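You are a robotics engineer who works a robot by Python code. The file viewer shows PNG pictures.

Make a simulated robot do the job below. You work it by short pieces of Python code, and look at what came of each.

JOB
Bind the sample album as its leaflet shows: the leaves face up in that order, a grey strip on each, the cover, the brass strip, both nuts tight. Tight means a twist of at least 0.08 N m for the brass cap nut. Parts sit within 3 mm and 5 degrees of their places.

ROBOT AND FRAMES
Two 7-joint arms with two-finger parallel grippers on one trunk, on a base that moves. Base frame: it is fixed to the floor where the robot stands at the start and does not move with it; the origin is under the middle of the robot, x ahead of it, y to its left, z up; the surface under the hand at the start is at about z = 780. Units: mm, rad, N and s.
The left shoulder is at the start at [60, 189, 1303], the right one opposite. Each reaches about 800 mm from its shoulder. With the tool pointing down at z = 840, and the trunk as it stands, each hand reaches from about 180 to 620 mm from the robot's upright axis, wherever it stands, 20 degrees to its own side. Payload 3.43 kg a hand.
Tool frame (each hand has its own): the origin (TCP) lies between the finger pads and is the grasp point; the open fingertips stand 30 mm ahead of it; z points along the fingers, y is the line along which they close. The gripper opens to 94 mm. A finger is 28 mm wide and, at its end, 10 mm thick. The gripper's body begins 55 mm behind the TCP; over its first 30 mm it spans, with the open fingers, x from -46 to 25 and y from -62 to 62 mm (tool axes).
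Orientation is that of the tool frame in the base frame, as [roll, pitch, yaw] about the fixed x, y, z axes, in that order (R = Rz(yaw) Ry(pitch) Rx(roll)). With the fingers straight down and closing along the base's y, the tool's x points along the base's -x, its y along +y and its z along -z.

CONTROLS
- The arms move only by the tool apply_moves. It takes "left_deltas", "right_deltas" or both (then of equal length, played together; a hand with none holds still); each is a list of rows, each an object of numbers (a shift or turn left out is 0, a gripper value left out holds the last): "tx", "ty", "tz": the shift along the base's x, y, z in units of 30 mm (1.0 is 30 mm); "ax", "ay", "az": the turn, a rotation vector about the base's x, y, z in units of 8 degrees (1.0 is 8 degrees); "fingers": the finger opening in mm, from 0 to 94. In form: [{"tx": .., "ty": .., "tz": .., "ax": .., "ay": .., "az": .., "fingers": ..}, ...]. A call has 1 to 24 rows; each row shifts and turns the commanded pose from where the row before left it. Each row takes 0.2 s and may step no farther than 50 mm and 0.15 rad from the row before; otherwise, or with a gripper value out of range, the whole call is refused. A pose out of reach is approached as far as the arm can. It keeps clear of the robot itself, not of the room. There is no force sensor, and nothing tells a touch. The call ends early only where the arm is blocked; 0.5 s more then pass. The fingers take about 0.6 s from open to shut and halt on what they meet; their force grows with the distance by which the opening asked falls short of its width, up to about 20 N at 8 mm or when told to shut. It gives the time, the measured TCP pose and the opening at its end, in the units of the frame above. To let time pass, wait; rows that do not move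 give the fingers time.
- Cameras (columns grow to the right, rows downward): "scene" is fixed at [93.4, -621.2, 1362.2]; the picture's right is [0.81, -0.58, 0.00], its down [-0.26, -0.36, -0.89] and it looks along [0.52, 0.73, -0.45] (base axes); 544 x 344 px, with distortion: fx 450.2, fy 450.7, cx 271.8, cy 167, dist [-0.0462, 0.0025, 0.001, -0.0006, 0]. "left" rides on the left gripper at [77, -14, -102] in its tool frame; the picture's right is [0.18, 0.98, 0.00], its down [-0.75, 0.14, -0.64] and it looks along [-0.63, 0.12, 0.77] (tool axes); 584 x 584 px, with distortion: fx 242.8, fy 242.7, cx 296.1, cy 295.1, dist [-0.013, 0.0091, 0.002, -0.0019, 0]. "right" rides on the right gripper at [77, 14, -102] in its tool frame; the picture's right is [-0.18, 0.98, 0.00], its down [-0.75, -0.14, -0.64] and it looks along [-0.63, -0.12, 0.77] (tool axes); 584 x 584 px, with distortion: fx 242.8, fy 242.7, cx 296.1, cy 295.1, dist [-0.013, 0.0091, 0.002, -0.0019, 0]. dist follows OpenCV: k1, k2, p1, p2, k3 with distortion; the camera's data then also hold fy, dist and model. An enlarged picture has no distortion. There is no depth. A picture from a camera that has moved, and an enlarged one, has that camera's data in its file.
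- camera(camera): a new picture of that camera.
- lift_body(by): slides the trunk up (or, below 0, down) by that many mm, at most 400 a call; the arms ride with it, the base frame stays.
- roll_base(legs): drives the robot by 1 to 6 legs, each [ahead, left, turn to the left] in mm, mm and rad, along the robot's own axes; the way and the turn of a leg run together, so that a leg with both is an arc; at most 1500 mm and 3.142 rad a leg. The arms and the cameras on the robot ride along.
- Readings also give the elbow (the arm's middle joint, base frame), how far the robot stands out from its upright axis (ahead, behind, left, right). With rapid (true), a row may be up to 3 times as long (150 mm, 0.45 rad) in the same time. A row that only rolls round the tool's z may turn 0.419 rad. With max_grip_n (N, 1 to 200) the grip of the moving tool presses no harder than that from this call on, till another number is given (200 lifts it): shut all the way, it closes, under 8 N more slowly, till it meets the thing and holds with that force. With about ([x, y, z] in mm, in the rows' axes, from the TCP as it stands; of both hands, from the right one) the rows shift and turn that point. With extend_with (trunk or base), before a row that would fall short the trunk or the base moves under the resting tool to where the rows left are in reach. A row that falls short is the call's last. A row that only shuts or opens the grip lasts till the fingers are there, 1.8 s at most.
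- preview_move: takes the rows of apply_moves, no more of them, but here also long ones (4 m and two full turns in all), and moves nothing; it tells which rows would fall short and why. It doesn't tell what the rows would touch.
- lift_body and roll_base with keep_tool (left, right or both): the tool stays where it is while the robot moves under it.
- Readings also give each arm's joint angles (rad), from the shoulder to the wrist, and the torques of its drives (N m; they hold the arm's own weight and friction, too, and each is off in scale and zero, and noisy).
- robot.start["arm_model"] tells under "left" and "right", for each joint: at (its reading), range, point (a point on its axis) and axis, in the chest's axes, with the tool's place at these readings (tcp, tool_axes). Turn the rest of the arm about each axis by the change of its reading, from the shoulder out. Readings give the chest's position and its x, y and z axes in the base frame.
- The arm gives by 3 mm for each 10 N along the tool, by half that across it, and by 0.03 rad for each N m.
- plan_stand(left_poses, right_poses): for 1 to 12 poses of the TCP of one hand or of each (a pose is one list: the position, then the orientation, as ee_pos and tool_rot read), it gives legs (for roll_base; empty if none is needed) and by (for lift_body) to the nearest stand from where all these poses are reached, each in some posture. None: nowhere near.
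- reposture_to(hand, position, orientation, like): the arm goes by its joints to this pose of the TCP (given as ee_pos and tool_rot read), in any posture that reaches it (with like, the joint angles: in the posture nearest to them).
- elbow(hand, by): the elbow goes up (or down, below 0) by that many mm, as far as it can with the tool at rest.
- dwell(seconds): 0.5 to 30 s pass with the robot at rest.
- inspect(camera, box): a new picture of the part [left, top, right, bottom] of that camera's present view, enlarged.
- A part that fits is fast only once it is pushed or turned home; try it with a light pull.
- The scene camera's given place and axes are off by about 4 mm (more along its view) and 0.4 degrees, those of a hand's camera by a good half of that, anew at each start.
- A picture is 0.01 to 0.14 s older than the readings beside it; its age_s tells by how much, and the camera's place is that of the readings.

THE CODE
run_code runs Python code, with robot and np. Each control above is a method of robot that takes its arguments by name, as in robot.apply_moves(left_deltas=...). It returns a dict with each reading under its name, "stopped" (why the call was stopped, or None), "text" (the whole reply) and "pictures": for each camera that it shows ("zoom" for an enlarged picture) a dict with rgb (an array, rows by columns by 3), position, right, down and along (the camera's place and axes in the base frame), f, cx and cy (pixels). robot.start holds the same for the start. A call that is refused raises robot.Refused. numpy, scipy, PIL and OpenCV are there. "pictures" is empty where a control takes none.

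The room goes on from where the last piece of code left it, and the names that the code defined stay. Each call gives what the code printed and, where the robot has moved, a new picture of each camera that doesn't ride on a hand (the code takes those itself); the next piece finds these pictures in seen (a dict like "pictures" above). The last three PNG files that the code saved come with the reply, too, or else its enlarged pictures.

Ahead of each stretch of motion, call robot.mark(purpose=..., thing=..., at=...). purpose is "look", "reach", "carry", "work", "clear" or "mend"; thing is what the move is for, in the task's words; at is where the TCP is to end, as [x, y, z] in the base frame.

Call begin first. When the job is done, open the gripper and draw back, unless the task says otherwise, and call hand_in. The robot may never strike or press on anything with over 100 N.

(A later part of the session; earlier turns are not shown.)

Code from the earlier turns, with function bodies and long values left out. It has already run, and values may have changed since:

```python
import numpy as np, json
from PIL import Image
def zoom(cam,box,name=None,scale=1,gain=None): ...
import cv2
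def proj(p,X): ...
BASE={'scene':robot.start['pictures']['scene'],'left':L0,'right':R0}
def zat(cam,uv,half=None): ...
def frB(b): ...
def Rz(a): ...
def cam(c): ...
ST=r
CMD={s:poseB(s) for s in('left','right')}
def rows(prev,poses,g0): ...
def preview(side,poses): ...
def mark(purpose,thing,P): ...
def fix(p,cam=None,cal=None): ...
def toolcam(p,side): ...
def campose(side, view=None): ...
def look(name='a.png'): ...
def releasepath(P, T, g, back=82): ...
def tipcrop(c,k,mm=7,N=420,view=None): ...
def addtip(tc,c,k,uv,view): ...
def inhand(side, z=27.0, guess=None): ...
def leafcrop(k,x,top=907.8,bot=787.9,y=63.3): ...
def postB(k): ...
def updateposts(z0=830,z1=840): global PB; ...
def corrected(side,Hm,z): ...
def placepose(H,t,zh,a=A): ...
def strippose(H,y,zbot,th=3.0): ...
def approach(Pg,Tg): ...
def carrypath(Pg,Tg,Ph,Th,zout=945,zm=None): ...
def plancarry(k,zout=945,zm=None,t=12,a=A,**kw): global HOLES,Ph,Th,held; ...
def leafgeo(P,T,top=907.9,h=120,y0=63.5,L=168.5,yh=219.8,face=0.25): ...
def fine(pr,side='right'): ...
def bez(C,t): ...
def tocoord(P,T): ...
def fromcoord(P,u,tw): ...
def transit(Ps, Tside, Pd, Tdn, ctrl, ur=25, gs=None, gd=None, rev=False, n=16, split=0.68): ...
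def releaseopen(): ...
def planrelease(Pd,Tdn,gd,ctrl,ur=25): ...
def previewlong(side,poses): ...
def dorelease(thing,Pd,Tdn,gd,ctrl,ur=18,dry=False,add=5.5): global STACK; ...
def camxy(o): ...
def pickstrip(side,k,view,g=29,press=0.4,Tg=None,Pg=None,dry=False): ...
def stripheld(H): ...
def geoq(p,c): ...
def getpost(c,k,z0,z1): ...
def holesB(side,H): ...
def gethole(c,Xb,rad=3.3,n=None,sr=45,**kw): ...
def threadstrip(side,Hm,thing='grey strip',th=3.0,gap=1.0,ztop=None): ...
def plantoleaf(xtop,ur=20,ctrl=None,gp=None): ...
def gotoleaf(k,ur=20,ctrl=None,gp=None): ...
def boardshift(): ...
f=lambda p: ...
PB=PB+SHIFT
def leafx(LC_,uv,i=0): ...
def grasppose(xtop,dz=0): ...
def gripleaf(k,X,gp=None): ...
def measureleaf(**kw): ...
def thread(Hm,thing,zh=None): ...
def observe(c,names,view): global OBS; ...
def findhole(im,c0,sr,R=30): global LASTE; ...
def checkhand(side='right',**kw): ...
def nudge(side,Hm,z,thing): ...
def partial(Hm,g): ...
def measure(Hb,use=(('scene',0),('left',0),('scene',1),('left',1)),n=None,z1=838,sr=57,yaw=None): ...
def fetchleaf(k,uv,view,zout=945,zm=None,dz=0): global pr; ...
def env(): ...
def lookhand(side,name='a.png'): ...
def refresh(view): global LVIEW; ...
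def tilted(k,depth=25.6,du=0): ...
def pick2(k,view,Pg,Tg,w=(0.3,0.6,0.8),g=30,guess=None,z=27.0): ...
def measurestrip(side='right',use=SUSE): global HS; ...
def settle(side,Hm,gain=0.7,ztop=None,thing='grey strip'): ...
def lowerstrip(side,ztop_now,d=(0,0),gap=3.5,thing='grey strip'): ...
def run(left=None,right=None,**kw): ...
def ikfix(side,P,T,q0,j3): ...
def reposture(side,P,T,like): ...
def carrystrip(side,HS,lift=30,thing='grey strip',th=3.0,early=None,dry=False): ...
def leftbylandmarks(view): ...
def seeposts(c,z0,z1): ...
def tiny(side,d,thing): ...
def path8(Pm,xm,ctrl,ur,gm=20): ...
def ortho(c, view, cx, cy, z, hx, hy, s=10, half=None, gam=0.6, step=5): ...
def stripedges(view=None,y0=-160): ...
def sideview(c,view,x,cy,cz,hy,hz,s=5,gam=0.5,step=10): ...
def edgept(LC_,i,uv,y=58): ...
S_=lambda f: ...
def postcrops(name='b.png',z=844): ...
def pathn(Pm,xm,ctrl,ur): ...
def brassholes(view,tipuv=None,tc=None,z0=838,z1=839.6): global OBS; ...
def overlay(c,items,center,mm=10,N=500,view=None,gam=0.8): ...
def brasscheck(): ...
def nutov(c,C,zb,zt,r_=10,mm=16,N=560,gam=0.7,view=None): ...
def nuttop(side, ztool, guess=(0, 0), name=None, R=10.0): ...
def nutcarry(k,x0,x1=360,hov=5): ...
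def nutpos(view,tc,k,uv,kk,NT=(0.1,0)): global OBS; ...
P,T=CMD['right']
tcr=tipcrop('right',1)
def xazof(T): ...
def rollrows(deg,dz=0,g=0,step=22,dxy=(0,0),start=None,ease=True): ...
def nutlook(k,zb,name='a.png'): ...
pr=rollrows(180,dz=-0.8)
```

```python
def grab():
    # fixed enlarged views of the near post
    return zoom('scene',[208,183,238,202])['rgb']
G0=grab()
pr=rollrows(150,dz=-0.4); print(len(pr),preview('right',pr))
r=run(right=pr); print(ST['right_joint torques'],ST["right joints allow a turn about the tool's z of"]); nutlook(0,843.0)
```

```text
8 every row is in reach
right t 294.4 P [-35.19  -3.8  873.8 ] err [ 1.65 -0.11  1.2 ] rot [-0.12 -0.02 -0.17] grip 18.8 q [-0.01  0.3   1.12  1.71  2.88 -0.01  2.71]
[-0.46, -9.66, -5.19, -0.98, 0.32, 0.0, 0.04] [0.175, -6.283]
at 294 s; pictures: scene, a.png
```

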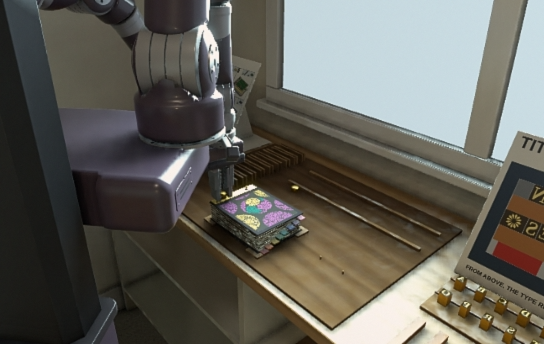

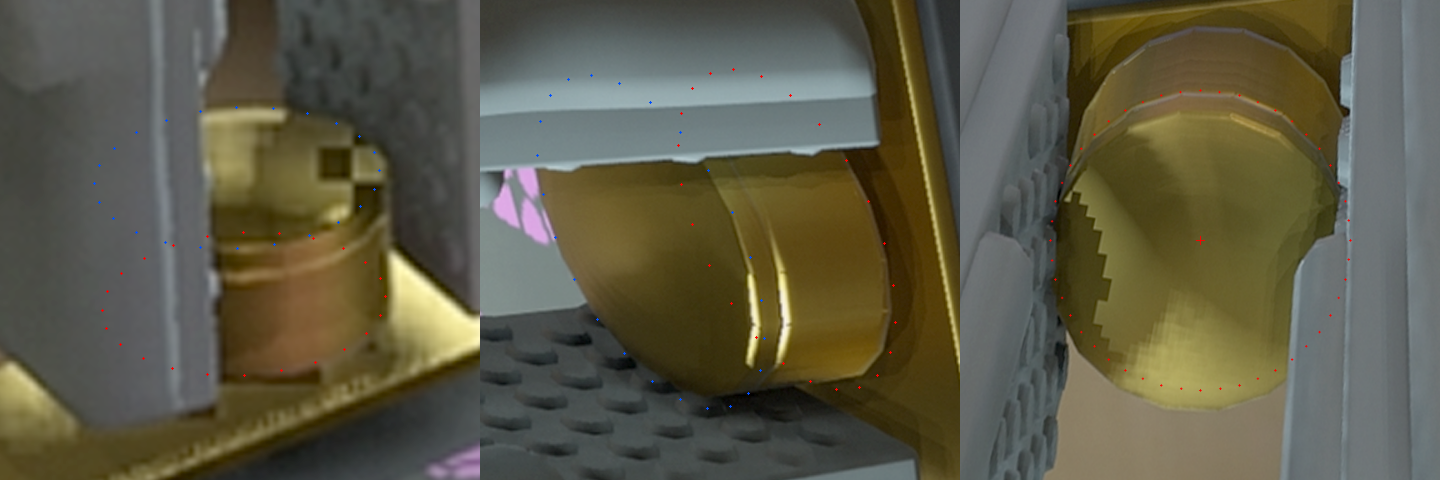

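```python
P,T=CMD['right']; mark('work','cap nut',P); r=run(right=[(P+[0,0,0.5],T,27),(P+[0,0,0.8],T,27)]); print(ST['right_joint torques']); nutlook(0,843.0); print(campose('right')[0])
```

```text
right t 295.3 P [-35.22  -4.1  873.3 ] err [ 1.62 -0.4  -0.1 ] rot [-0.22  0.12 -0.17] grip 27.0 q [-0.01  0.31  1.11  1.72  2.88 -0.01  2.71]
[-0.05, -10.98, -5.75, -1.11, 0.35, 0.11, -0.04]
[-35.2   -4.11 874.14]
at 295 s; pictures: scene, a.png
```

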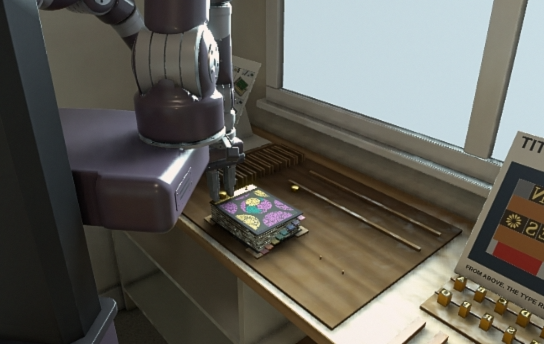

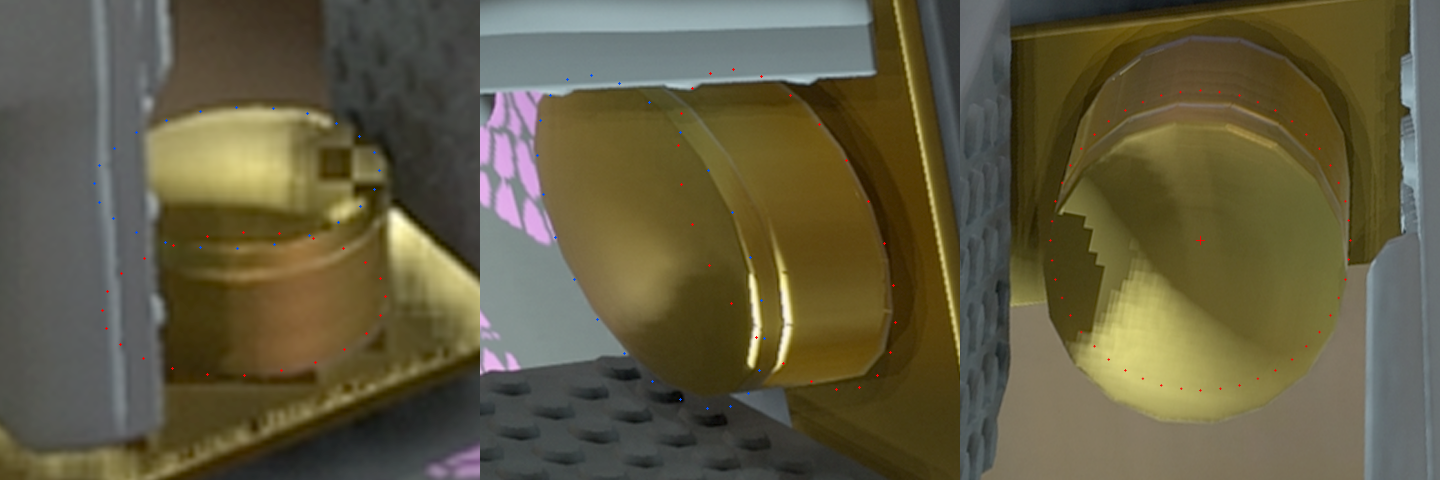

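```python
pr=rollrows(-630,g=27,step=23.5); print(len(pr)); print(robot.preview_move(right_deltas=rows(CMD['right'],pr[1::2]+([pr[-1]] if len(pr)%2 else []),27))['text'])
print(preview('right',pr[:24]))
```

```text
28
every row is in reach
every row is in reach
at 295 s; pictures: scene
```

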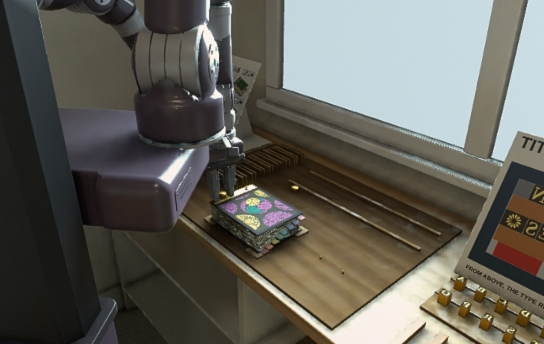

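```python
IM_A=nuttop('right',20.0)
pr=rollrows(-540,g=27,step=23.5); print(len(pr)); mark('work','cap nut',pr[-1][0])
r=run(right=pr); print(ST['right_joint torques'],ST["right joints allow a turn about the tool's z of"]); nutlook(0,843.0); print(campose('right')[0])
Image.fromarray(np.hstack([IM_A,nuttop('right',20.0)])).save('b.png')
```

```text
24
right t 300.4 P [-35.08  -3.71 873.4 ] err [ 1.76 -0.02  0.  ] rot [-0.12 -0.01  0.48] grip 27.0 q [-0.01  0.32  1.08  1.74 -1.87  0.   -1.98]
[-0.31, -10.81, -5.36, -1.22, 0.32, -0.02, 0.02] [6.283, -1.92]
[-35.37  -3.32 873.57]
at 300 s; pictures: scene, a.png, b.png
```

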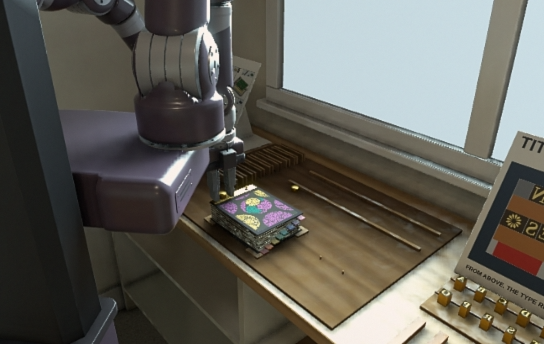

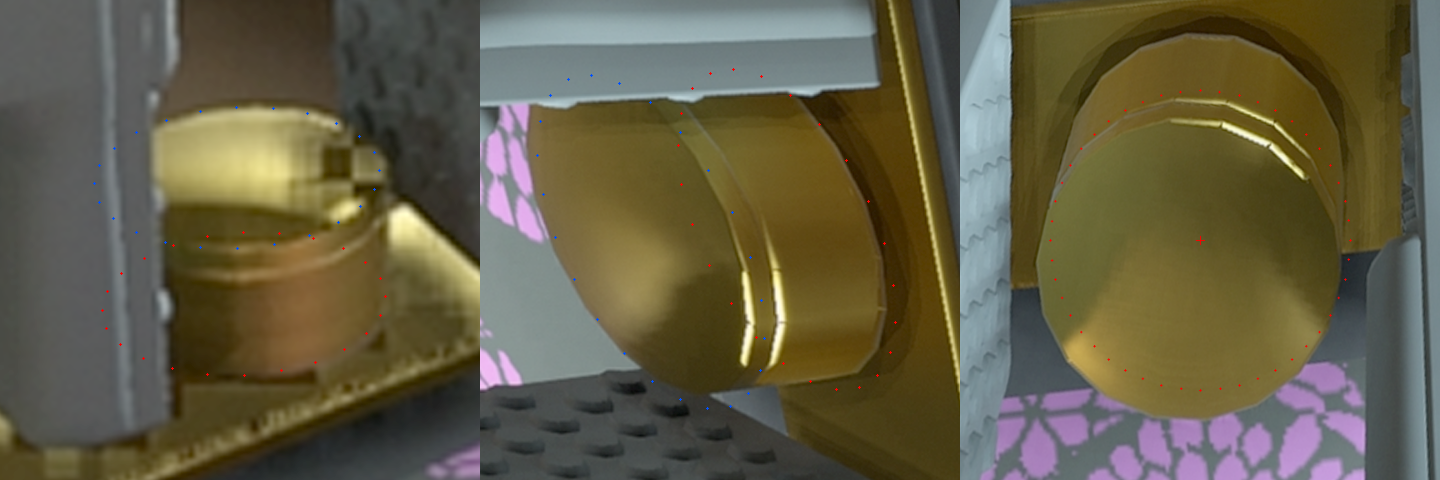

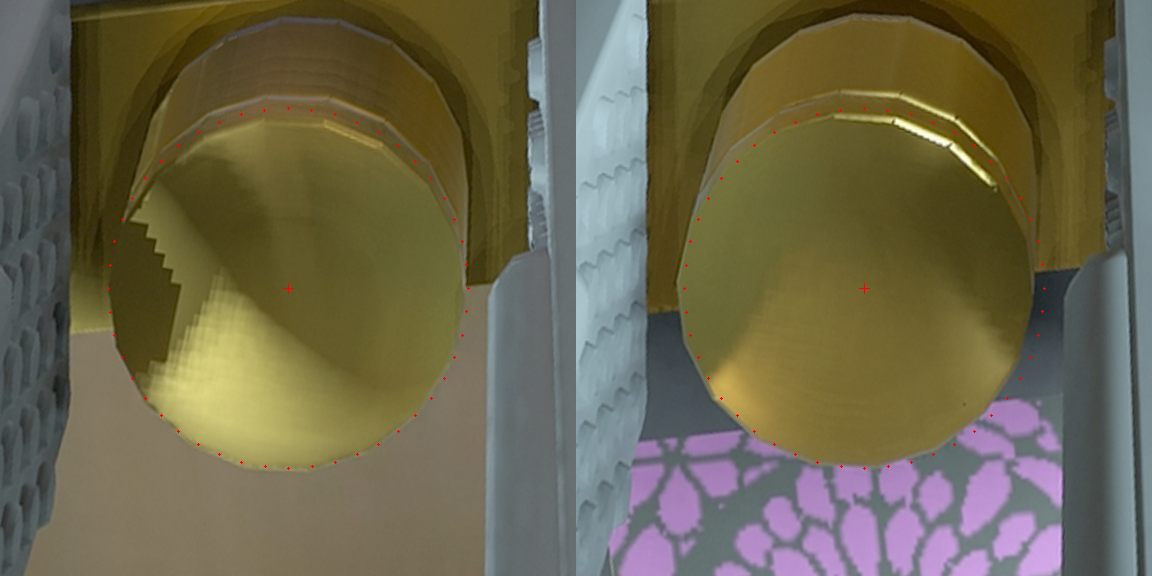

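```python
P,T=CMD['right']; P1=P+[0,0,1.6]; mark('work','cap nut',P1)
run(right=[(P1,T,27),(P1,T,0)]); cam('right'); IM_A=nuttop('right',21.0); G0=grab()
pr=rollrows(540,dz=-1.1,step=23.5); r=run(right=pr); print(ST['right_joint torques'],ST["right joints allow a turn about the tool's z of"]); nutlook(0,843.0); print(campose('right')[0])
Image.fromarray(np.hstack([IM_A,nuttop('right',21.0)])).save('b.png')
```

```text
right t 301.4 P [-37.06  -3.43 875.9 ] err [-0.23  0.27  0.9 ] rot [-0.03  0.21  0.08] grip 18.9 q [-0.01  0.32  1.07  1.75 -1.86  0.   -1.98]
right t 306.7 P [-34.17  -4.7  876.  ] err [ 2.67 -1.    2.1 ] rot [-0.11  0.05  0.11] grip 18.8 q [-0.01  0.32  1.05  1.77  2.83  0.    2.76]
[-0.41, -9.46, -4.69, -0.59, 0.21, -0.48, -0.14] [0.175, -6.283]
[-36.37  -2.39 876.4 ]
at 307 s; pictures: scene, a.png, b.png
```

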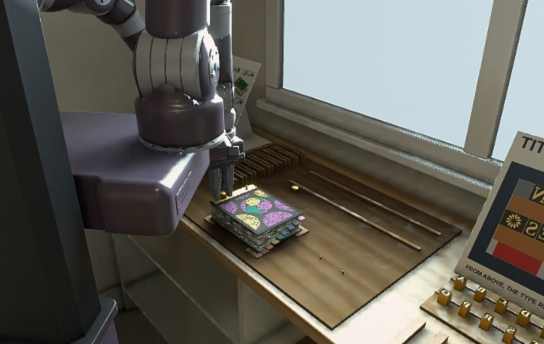

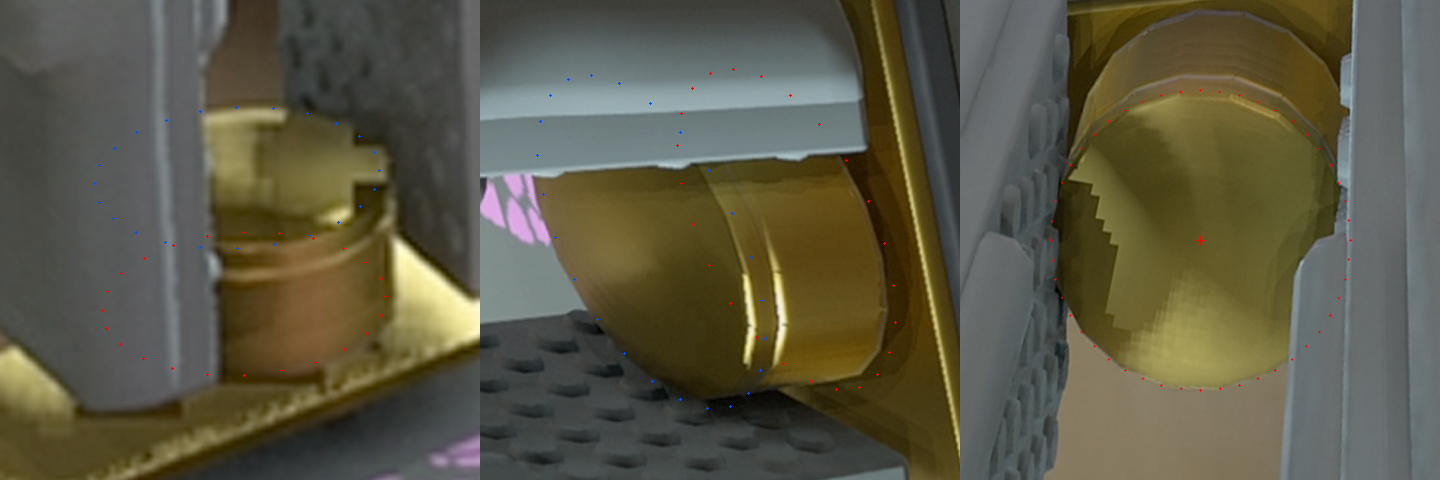

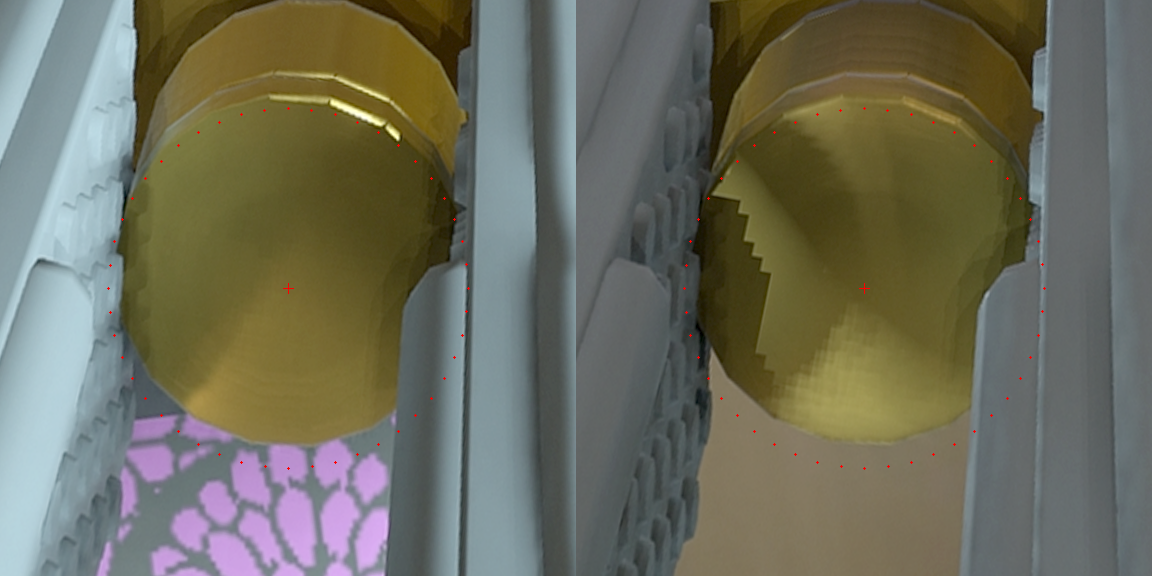

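```python
def torq(n=6,side='right'):
    a=np.array([robot.dwell(seconds=0.5)[side+'_joint torques'] for i in range(n)]); print('torque mean',np.round(a.mean(0),3),'sd',np.round(a.std(0),2)); return a
np.set_printoptions(precision=3,suppress=True); a=torq(); print(a[:,4],a[:,6]); np.set_printoptions(precision=2,suppress=True)
cam('left'); b=fix(BASE['left'],'left'); p=zat('left',proj(b,frB(PB[0]+[0,0,844])),30); p2=zoom('scene',[205,182,241,205])
Image.fromarray(np.hstack([(255*(p['rgb']/255.)**0.6).astype(np.uint8),cv2.resize((255*(p2['rgb']/255.)**0.7).astype(np.uint8),(918,584),interpolation=cv2.INTER_CUBIC)])).save('a.png')
```

```text
torque mean [  0.328 -10.16   -4.533  -0.413   0.325  -0.858  -0.012] sd [0.31 0.36 0.27 0.14 0.02 0.06 0.04]
[0.29 0.32 0.3  0.33 0.35 0.36] [-0.06  0.05 -0.04  0.04 -0.01 -0.05]
at 310 s; pictures: scene, a.png
```

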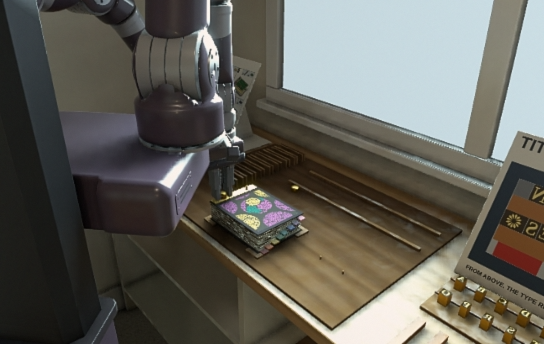

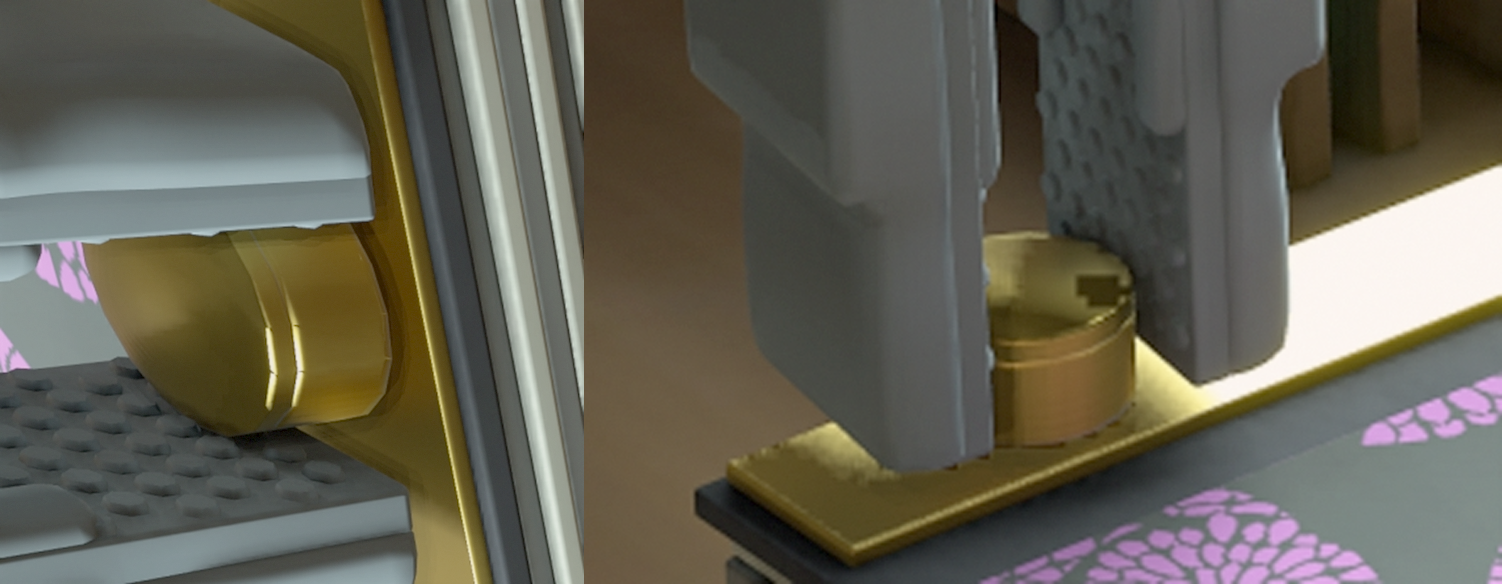

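```python
cam('right'); IM_A=nuttop('right',22.7); LA=p['rgb'].copy()
P,T=CMD['right']; mark('work','cap nut',P); run(right=[(P,Rz(-9)@T,0)]); a=torq(4)
cam('right'); IM_B=nuttop('right',22.7)
cam('left'); b=fix(BASE['left'],'left'); p=zat('left',proj(b,frB(PB[0]+[0,0,844])),30)
g_=lambda i:(255*(i/255.)**0.6).astype(np.uint8)
Image.fromarray(np.hstack([IM_A,IM_B])).save('a.png'); Image.fromarray(np.hstack([g_(LA),g_(p['rgb'])])).save('b.png')
cam('scene'); Image.fromarray(np.hstack([tipcrop('scene',1)[0],tipcrop('left',1)[0],nutov('scene',PB[0],843.5,853.8,mm=14,N=420)])).save('c.png')
```

```text
right t 310.3 P [-34.28  -4.89 875.9 ] err [ 2.55 -1.19  2.  ] rot [ 0.26  0.08 -0.17] grip 18.8 q [-0.01  0.32  1.05  1.77  2.88  0.01  2.86]
torque mean [ -0.61 -10.2   -4.12  -0.51   0.35  -0.75  -0.03] sd [0.34 0.26 0.16 0.25 0.01 0.04 0.06]
at 312 s; pictures: scene, a.png, b.png, c.png
```

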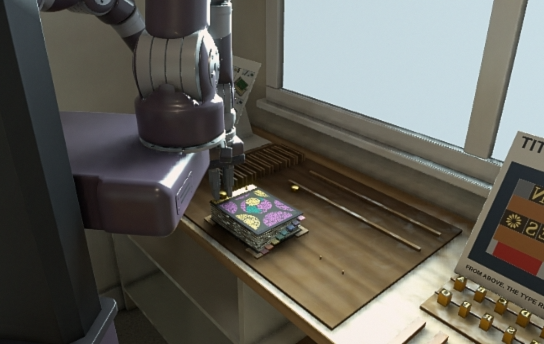

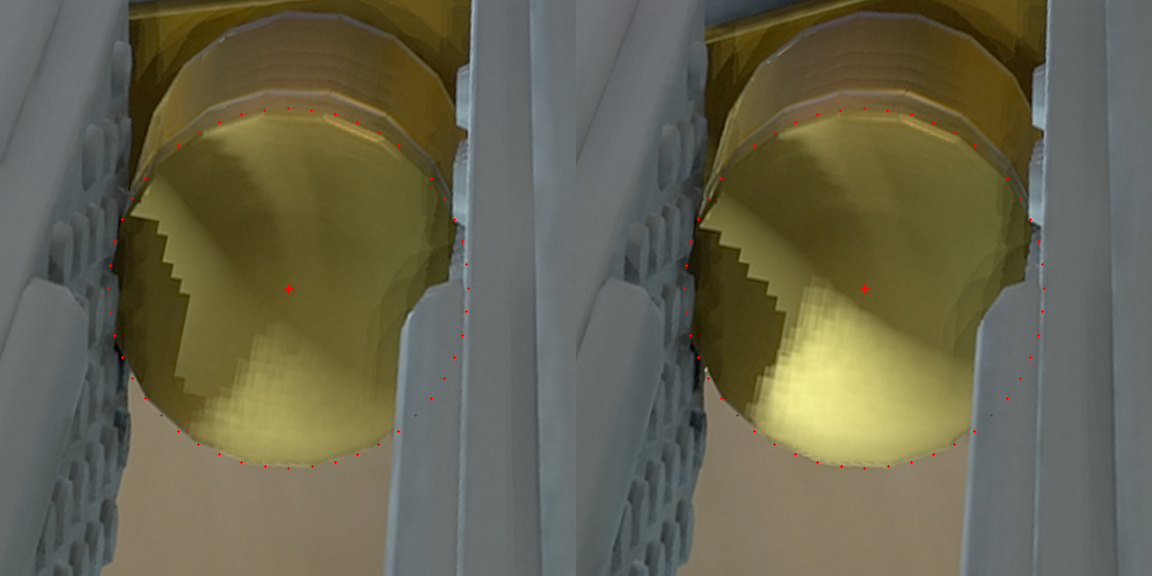

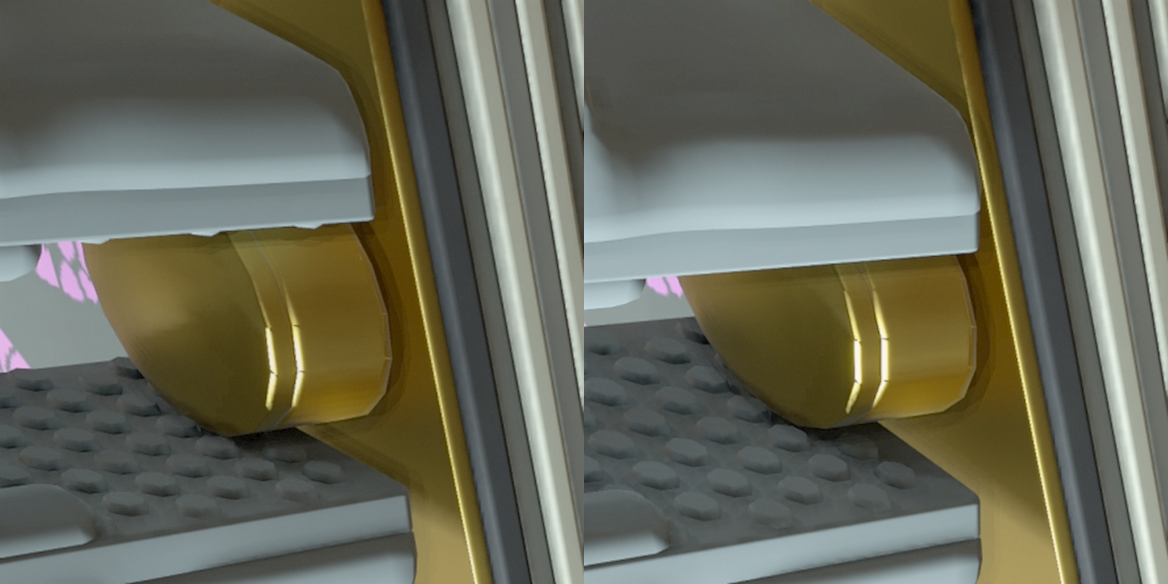

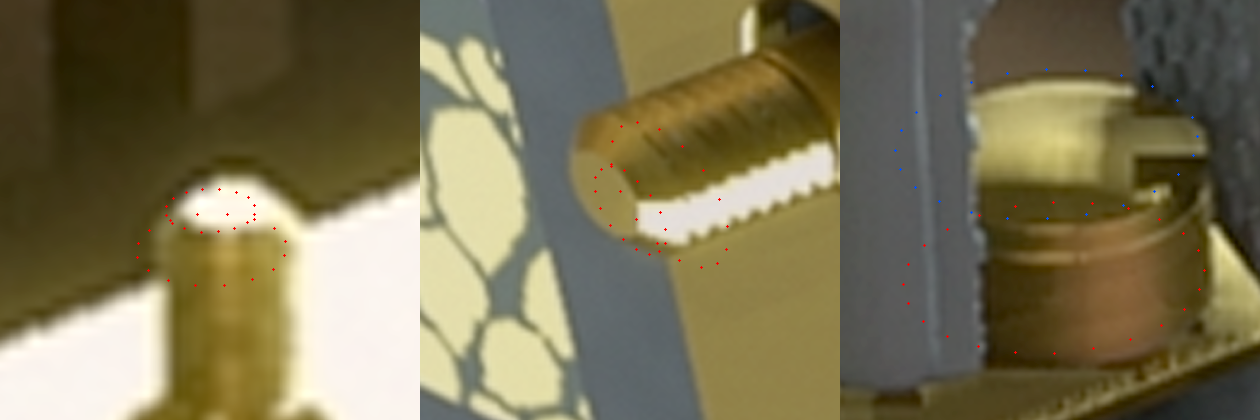

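```python
def pair(k=0):
    cam('scene'); cam('left'); b=fix(BASE['left'],'left'); p=zat('left',proj(b,frB(PB[k]+[0,0,836])),48); c=proj(fix(BASE['scene'],'scene'),frB(PB[k]+[0,0,836]))
    p2=zoom('scene',[round(c[0])-30,round(c[1])-19,round(c[0])+30,round(c[1])+19])
    return np.hstack([g_(p['rgb']),cv2.resize(g_(p2['rgb']),(922,584),interpolation=cv2.INTER_CUBIC)])
A0=pair(); P,T=CMD['right']; mark('work','cap nut',P+[0,0,4])
run(right=[(P+[0,0,2],T,0),(P+[0,0,4],T,0)]); print(ST['right_joint torques']); A1=pair()
Image.fromarray(np.vstack([A0,A1])).save('a.png'); cam('right'); Image.fromarray(np.hstack([IM_B,nuttop('right',22.7)])).save('b.png')
```

```text
right t 313.0 P [-34.84  -4.34 879.4 ] err [ 2.   -0.64  1.5 ] rot [ 0.28  0.13 -0.05] grip 18.8 q [-0.    0.33  1.01  1.81  2.88  0.02  2.86]
[-0.37, -11.45, -4.54, -0.46, 0.32, -1.01, 0.0]
at 313 s; pictures: scene, a.png, b.png
```

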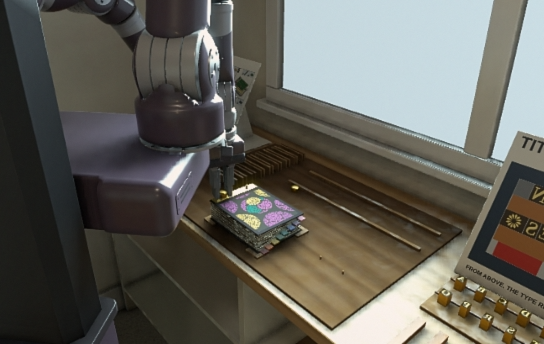

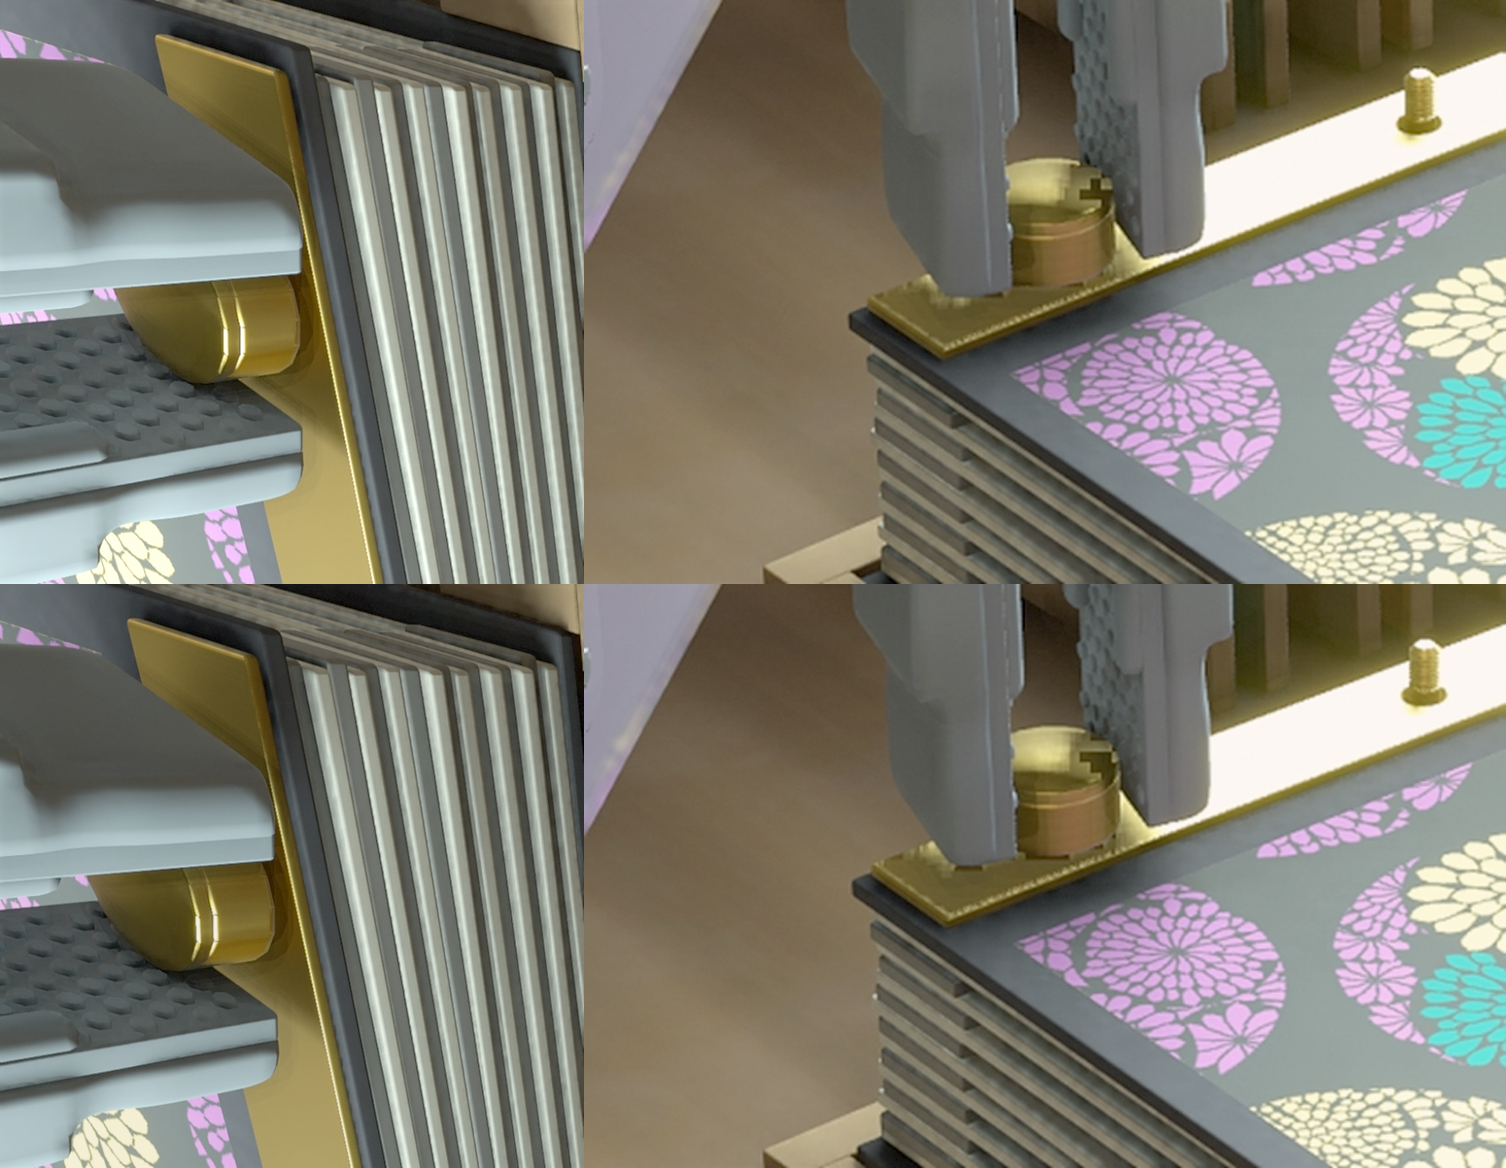

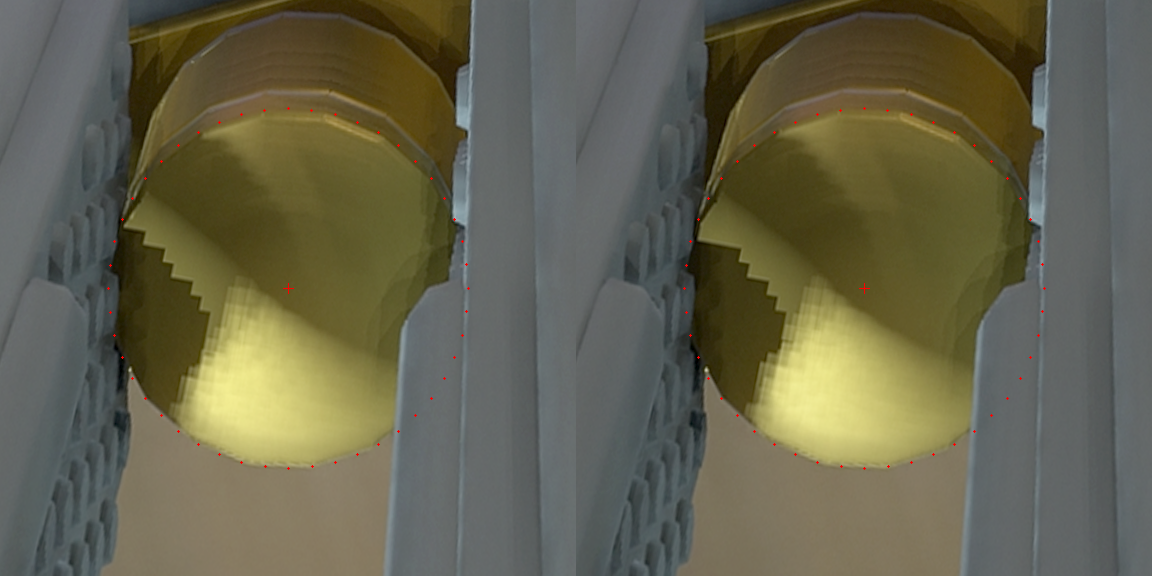

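```python
P,T=CMD['right']; mark('work','cap nut',P+[0,0,-5.6])
run(right=[(P+[-0.2,0.1,-2],T,0),(P+[-0.4,0.3,-4.2],T,0),(P+[-0.5,0.4,-5.6],T,0)]); print(ST['right_joint torques']); look()
```

```text
right t 313.8 P [-35.13  -3.2  873.5 ] err [2.2  0.09 1.2 ] rot [ 0.17 -0.01 -0.05] grip 18.8 q [-0.01  0.32  1.06  1.77  2.88  0.01  2.86]
[-0.33, -9.24, -4.12, -0.95, 0.28, -0.48, 0.06]
at 314 s; pictures: scene, a.png
```

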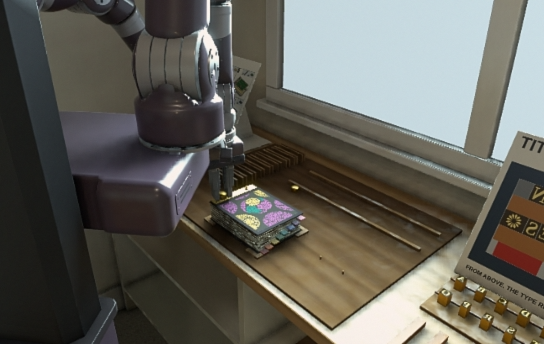

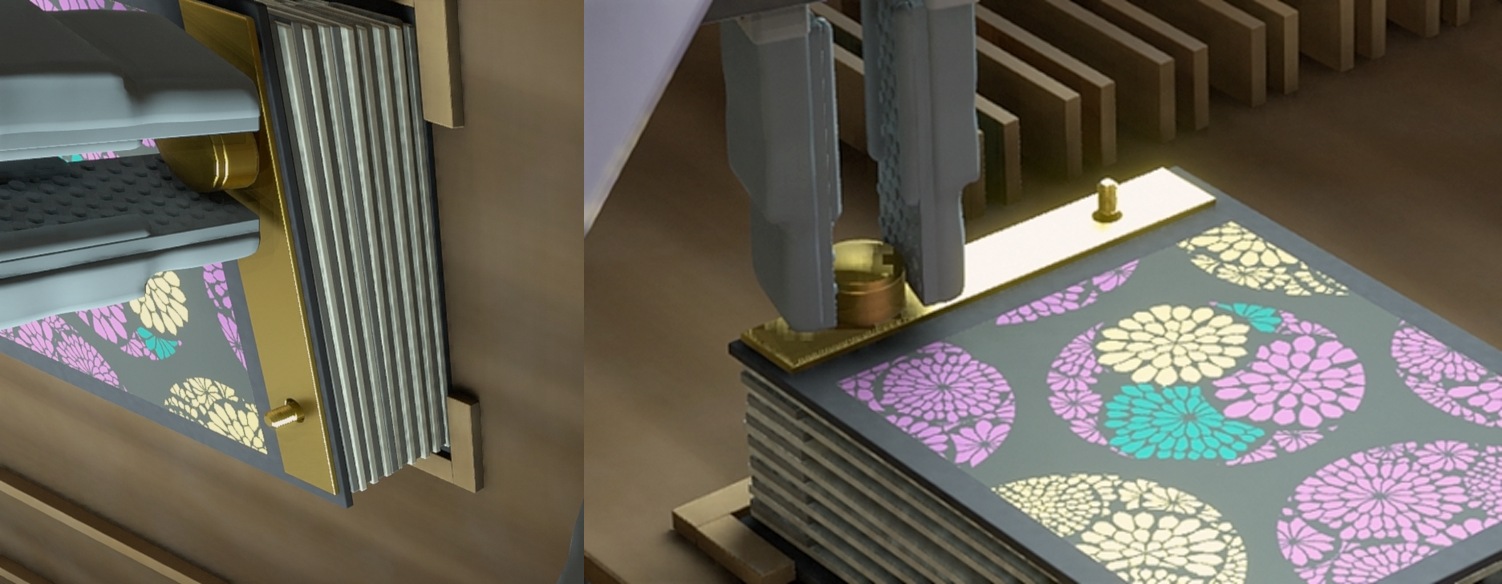

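```python
P,T=CMD['right']; mark('work','cap nut',P); run(right=[(P,T,27),(P+[0,0,0.3],T,27)],quiet=True)
pr=rollrows(-540,g=27,step=23.5); r=run(right=pr); nutlook(0,841.9); print(campose('right')[0])
```

```text
right t 320.2 P [-35.72  -3.05 874.7 ] err [1.61 0.25 2.1 ] rot [0.01 0.45 0.31] grip 26.8 q [-0.01  0.33  1.04  1.77 -1.83 -0.01 -1.85]
[-36.94  -2.75 874.71]
at 320 s; pictures: scene, a.png
```

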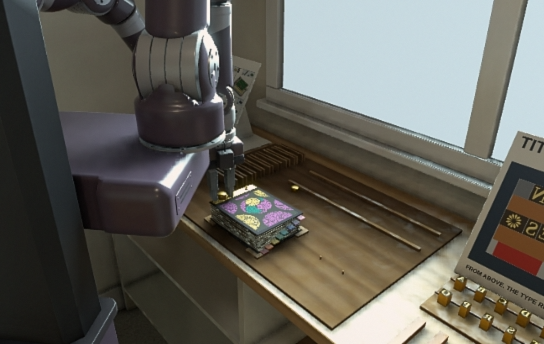

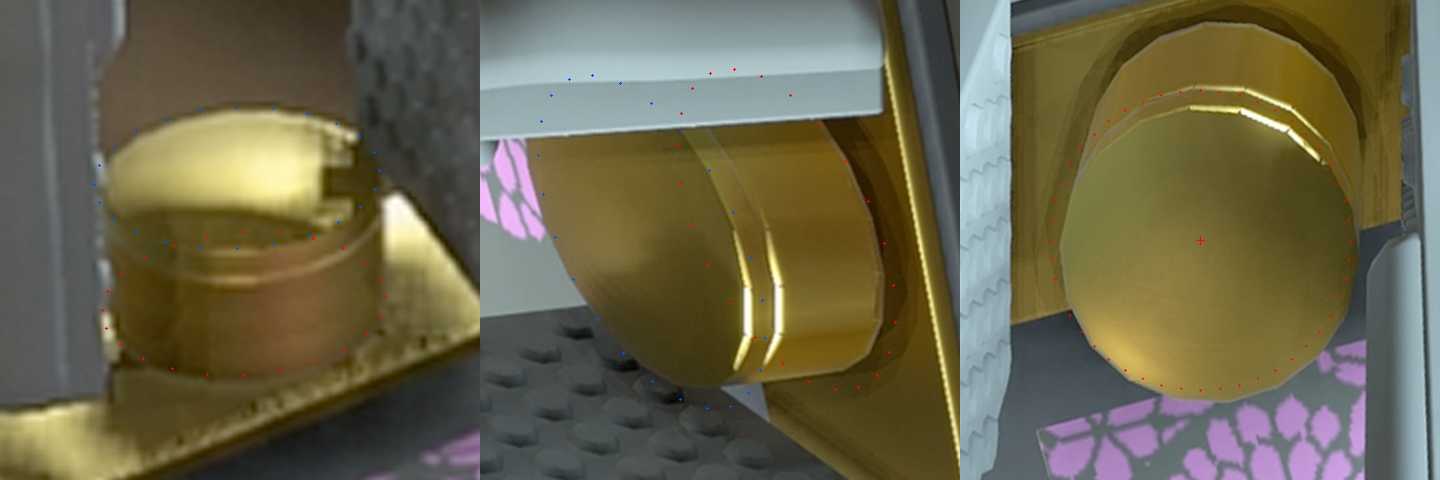

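```python
P,T=CMD['right']; P1=P+[0.3,0,-0.2]; mark('work','cap nut',P1)
run(right=[(P1,T,0)],quiet=True)
P,T=CMD['right']; pr=rollrows(540,dz=-1.3,step=23.5); pr=[(p[0]+[0,0,-0.8*min(1,(i+1)/3)],p[1],p[2]) for i,p in enumerate(pr)]
r=run(right=pr); print(ST['right_joint torques']); nutlook(0,840.5); print(campose('right')[0]); look('b.png')
```

```text
right t 326.3 P [-35.82  -3.04 873.1 ] err [1.21 0.26 2.8 ] rot [-0.12 -0.   -0.34] grip 19.4 q [-0.02  0.31  1.07  1.76  2.76 -0.01  3.  ]
[-0.68, -10.0, -4.98, -1.21, 0.37, 0.16, 0.02]
[-35.94  -2.55 872.29]
at 326 s; pictures: scene, a.png, b.png
```

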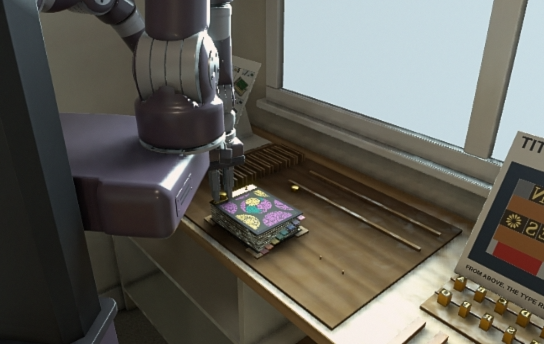

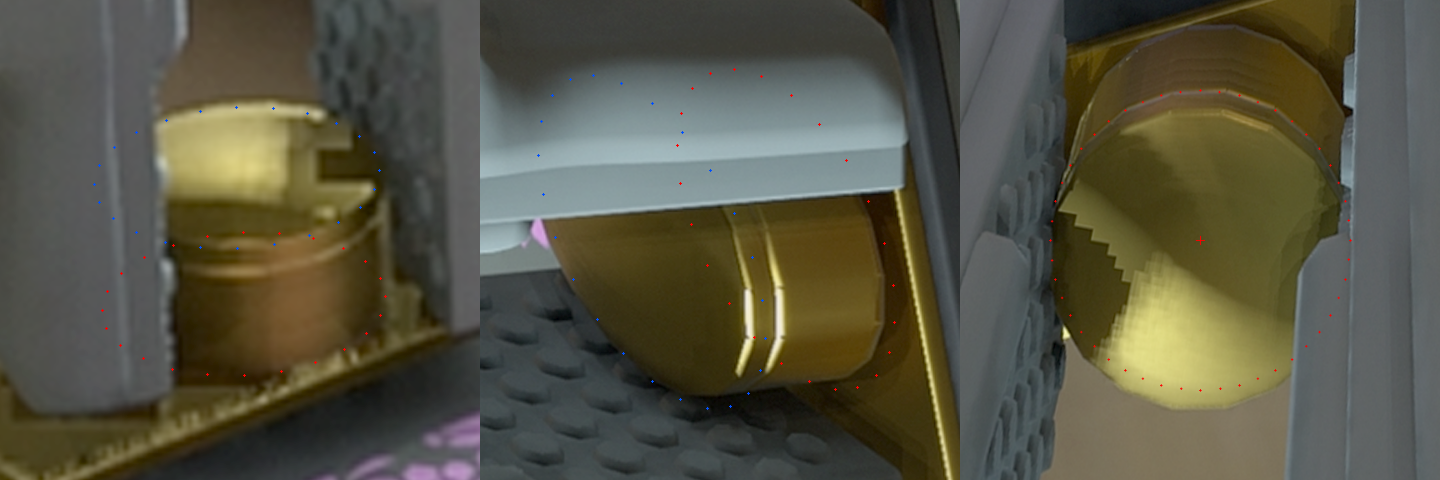

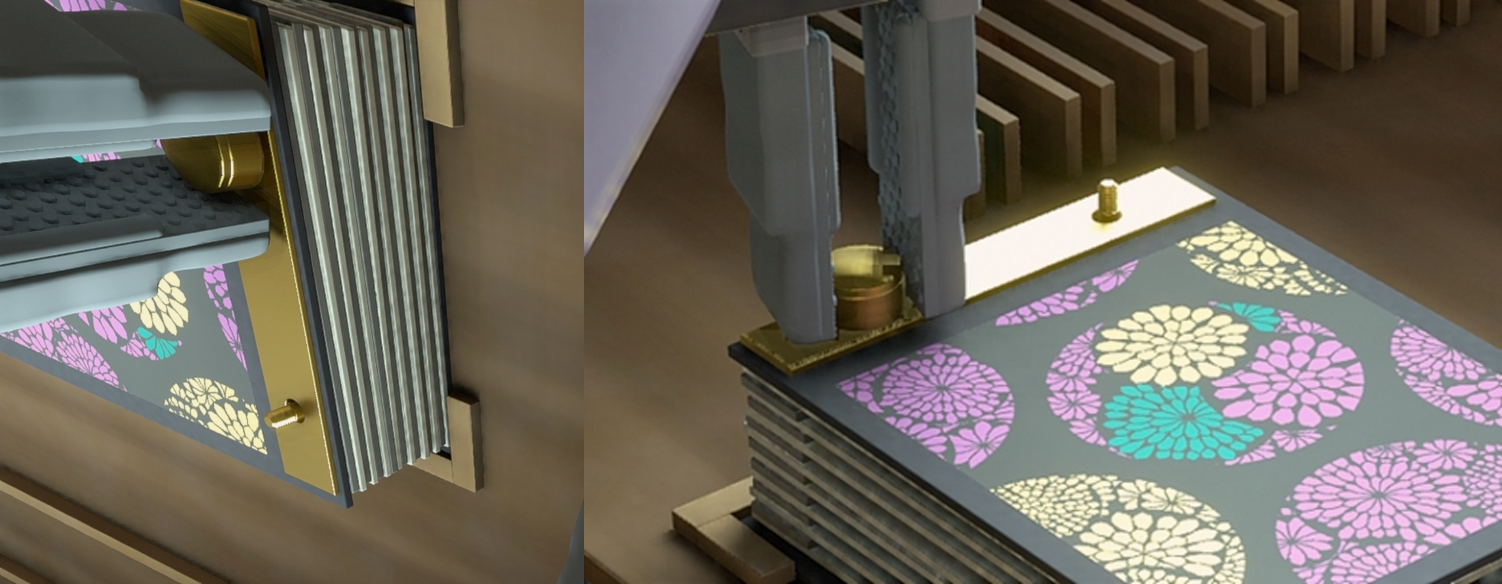

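```python
a=torq(6)
cam('left'); cam('scene'); b=fix(BASE['left'],'left'); p=zat('left',proj(b,frB(PB[0]+[0,6,841])),20)
p2=zoom('scene',[211,188,235,203])
Image.fromarray(np.hstack([(255*(p['rgb']/p['rgb'].max())**0.55).astype(np.uint8),cv2.resize((255*(p2['rgb']/255.)**0.55).astype(np.uint8),(922,584),interpolation=cv2.INTER_CUBIC)])).save('a.png')
```

```text
torque mean [ -0.87 -10.04  -4.79  -0.73   0.31  -0.04  -0.03] sd [0.28 0.18 0.14 0.21 0.04 0.04 0.03]
at 329 s; pictures: scene, a.png
```

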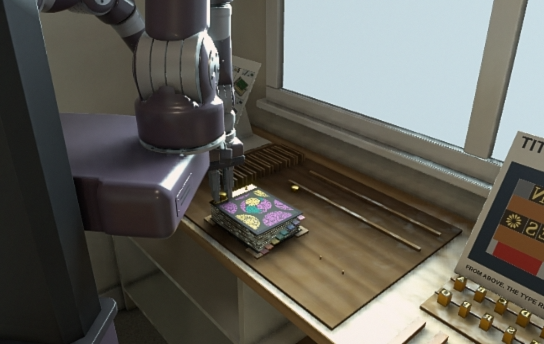

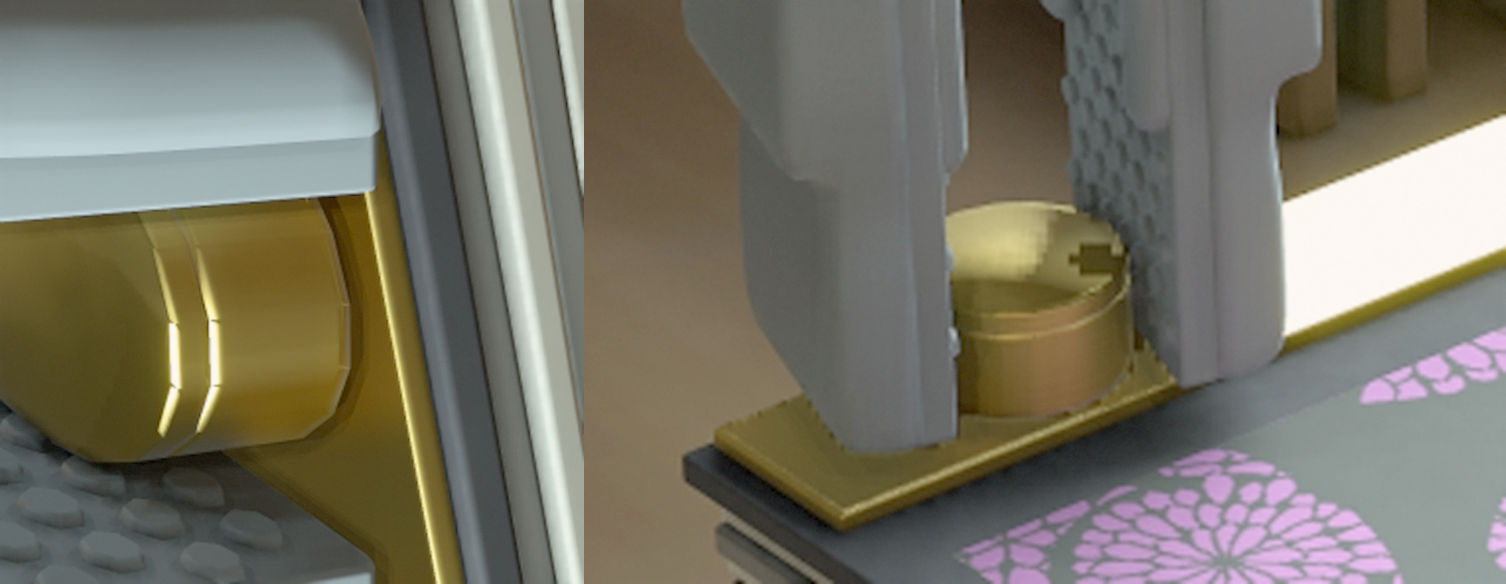

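```python
def regrip(deg=540,d=(0,0,0),up=0.6):
    P,T=CMD['right']; mark('work','cap nut',P); run(right=[(P+[0,0,up/2],T,27),(P+[0,0,up],T,27)],quiet=True)
    run(right=rollrows(-deg,g=27,step=23.5),quiet=True); cam('right'); im=nuttop('right',22.7)
    P,T=CMD['right']; run(right=[(P+np.array(d),T,0)]); cam('right'); return im,nuttop('right',22.7)
def stroke(deg,pre=0.6,lead=0.8):
    pr=rollrows(deg,dz=-lead*deg/360,step=23.5); pr=[(p[0]+[0,0,-pre*min(1,(i+1)/3)],p[1],p[2]) for i,p in enumerate(pr)]
    mark('work','cap nut',pr[-1][0]); r=run(right=pr); print(ST['right_joint torques'],ST["right joints allow a turn about the tool's z of"])
I0,I1=regrip(540,up=0.9); stroke(360); nutlook(0,840.1)
Image.fromarray(np.hstack([I0,I1,nuttop('right',22.7)])).save('b.png')
```

```text
right t 336.9 P [-37.07  -2.42 872.3 ] err [-0.03  0.87  1.1 ] rot [0.35 0.17 0.08] grip 19.2 q [-0.01  0.3   1.08  1.76 -1.89 -0.01 -1.79]
right t 340.7 P [-35.74  -3.25 870.5 ] err [1.3  0.05 0.7 ] rot [0.07 0.25 0.14] grip 19.2 q [-0.01  0.32  1.06  1.76  1.26  0.    1.34]
[-0.99, -11.49, -4.82, -1.43, 0.41, 0.06, 0.15] [3.142, -6.283]
at 341 s; pictures: scene, a.png, b.png
```

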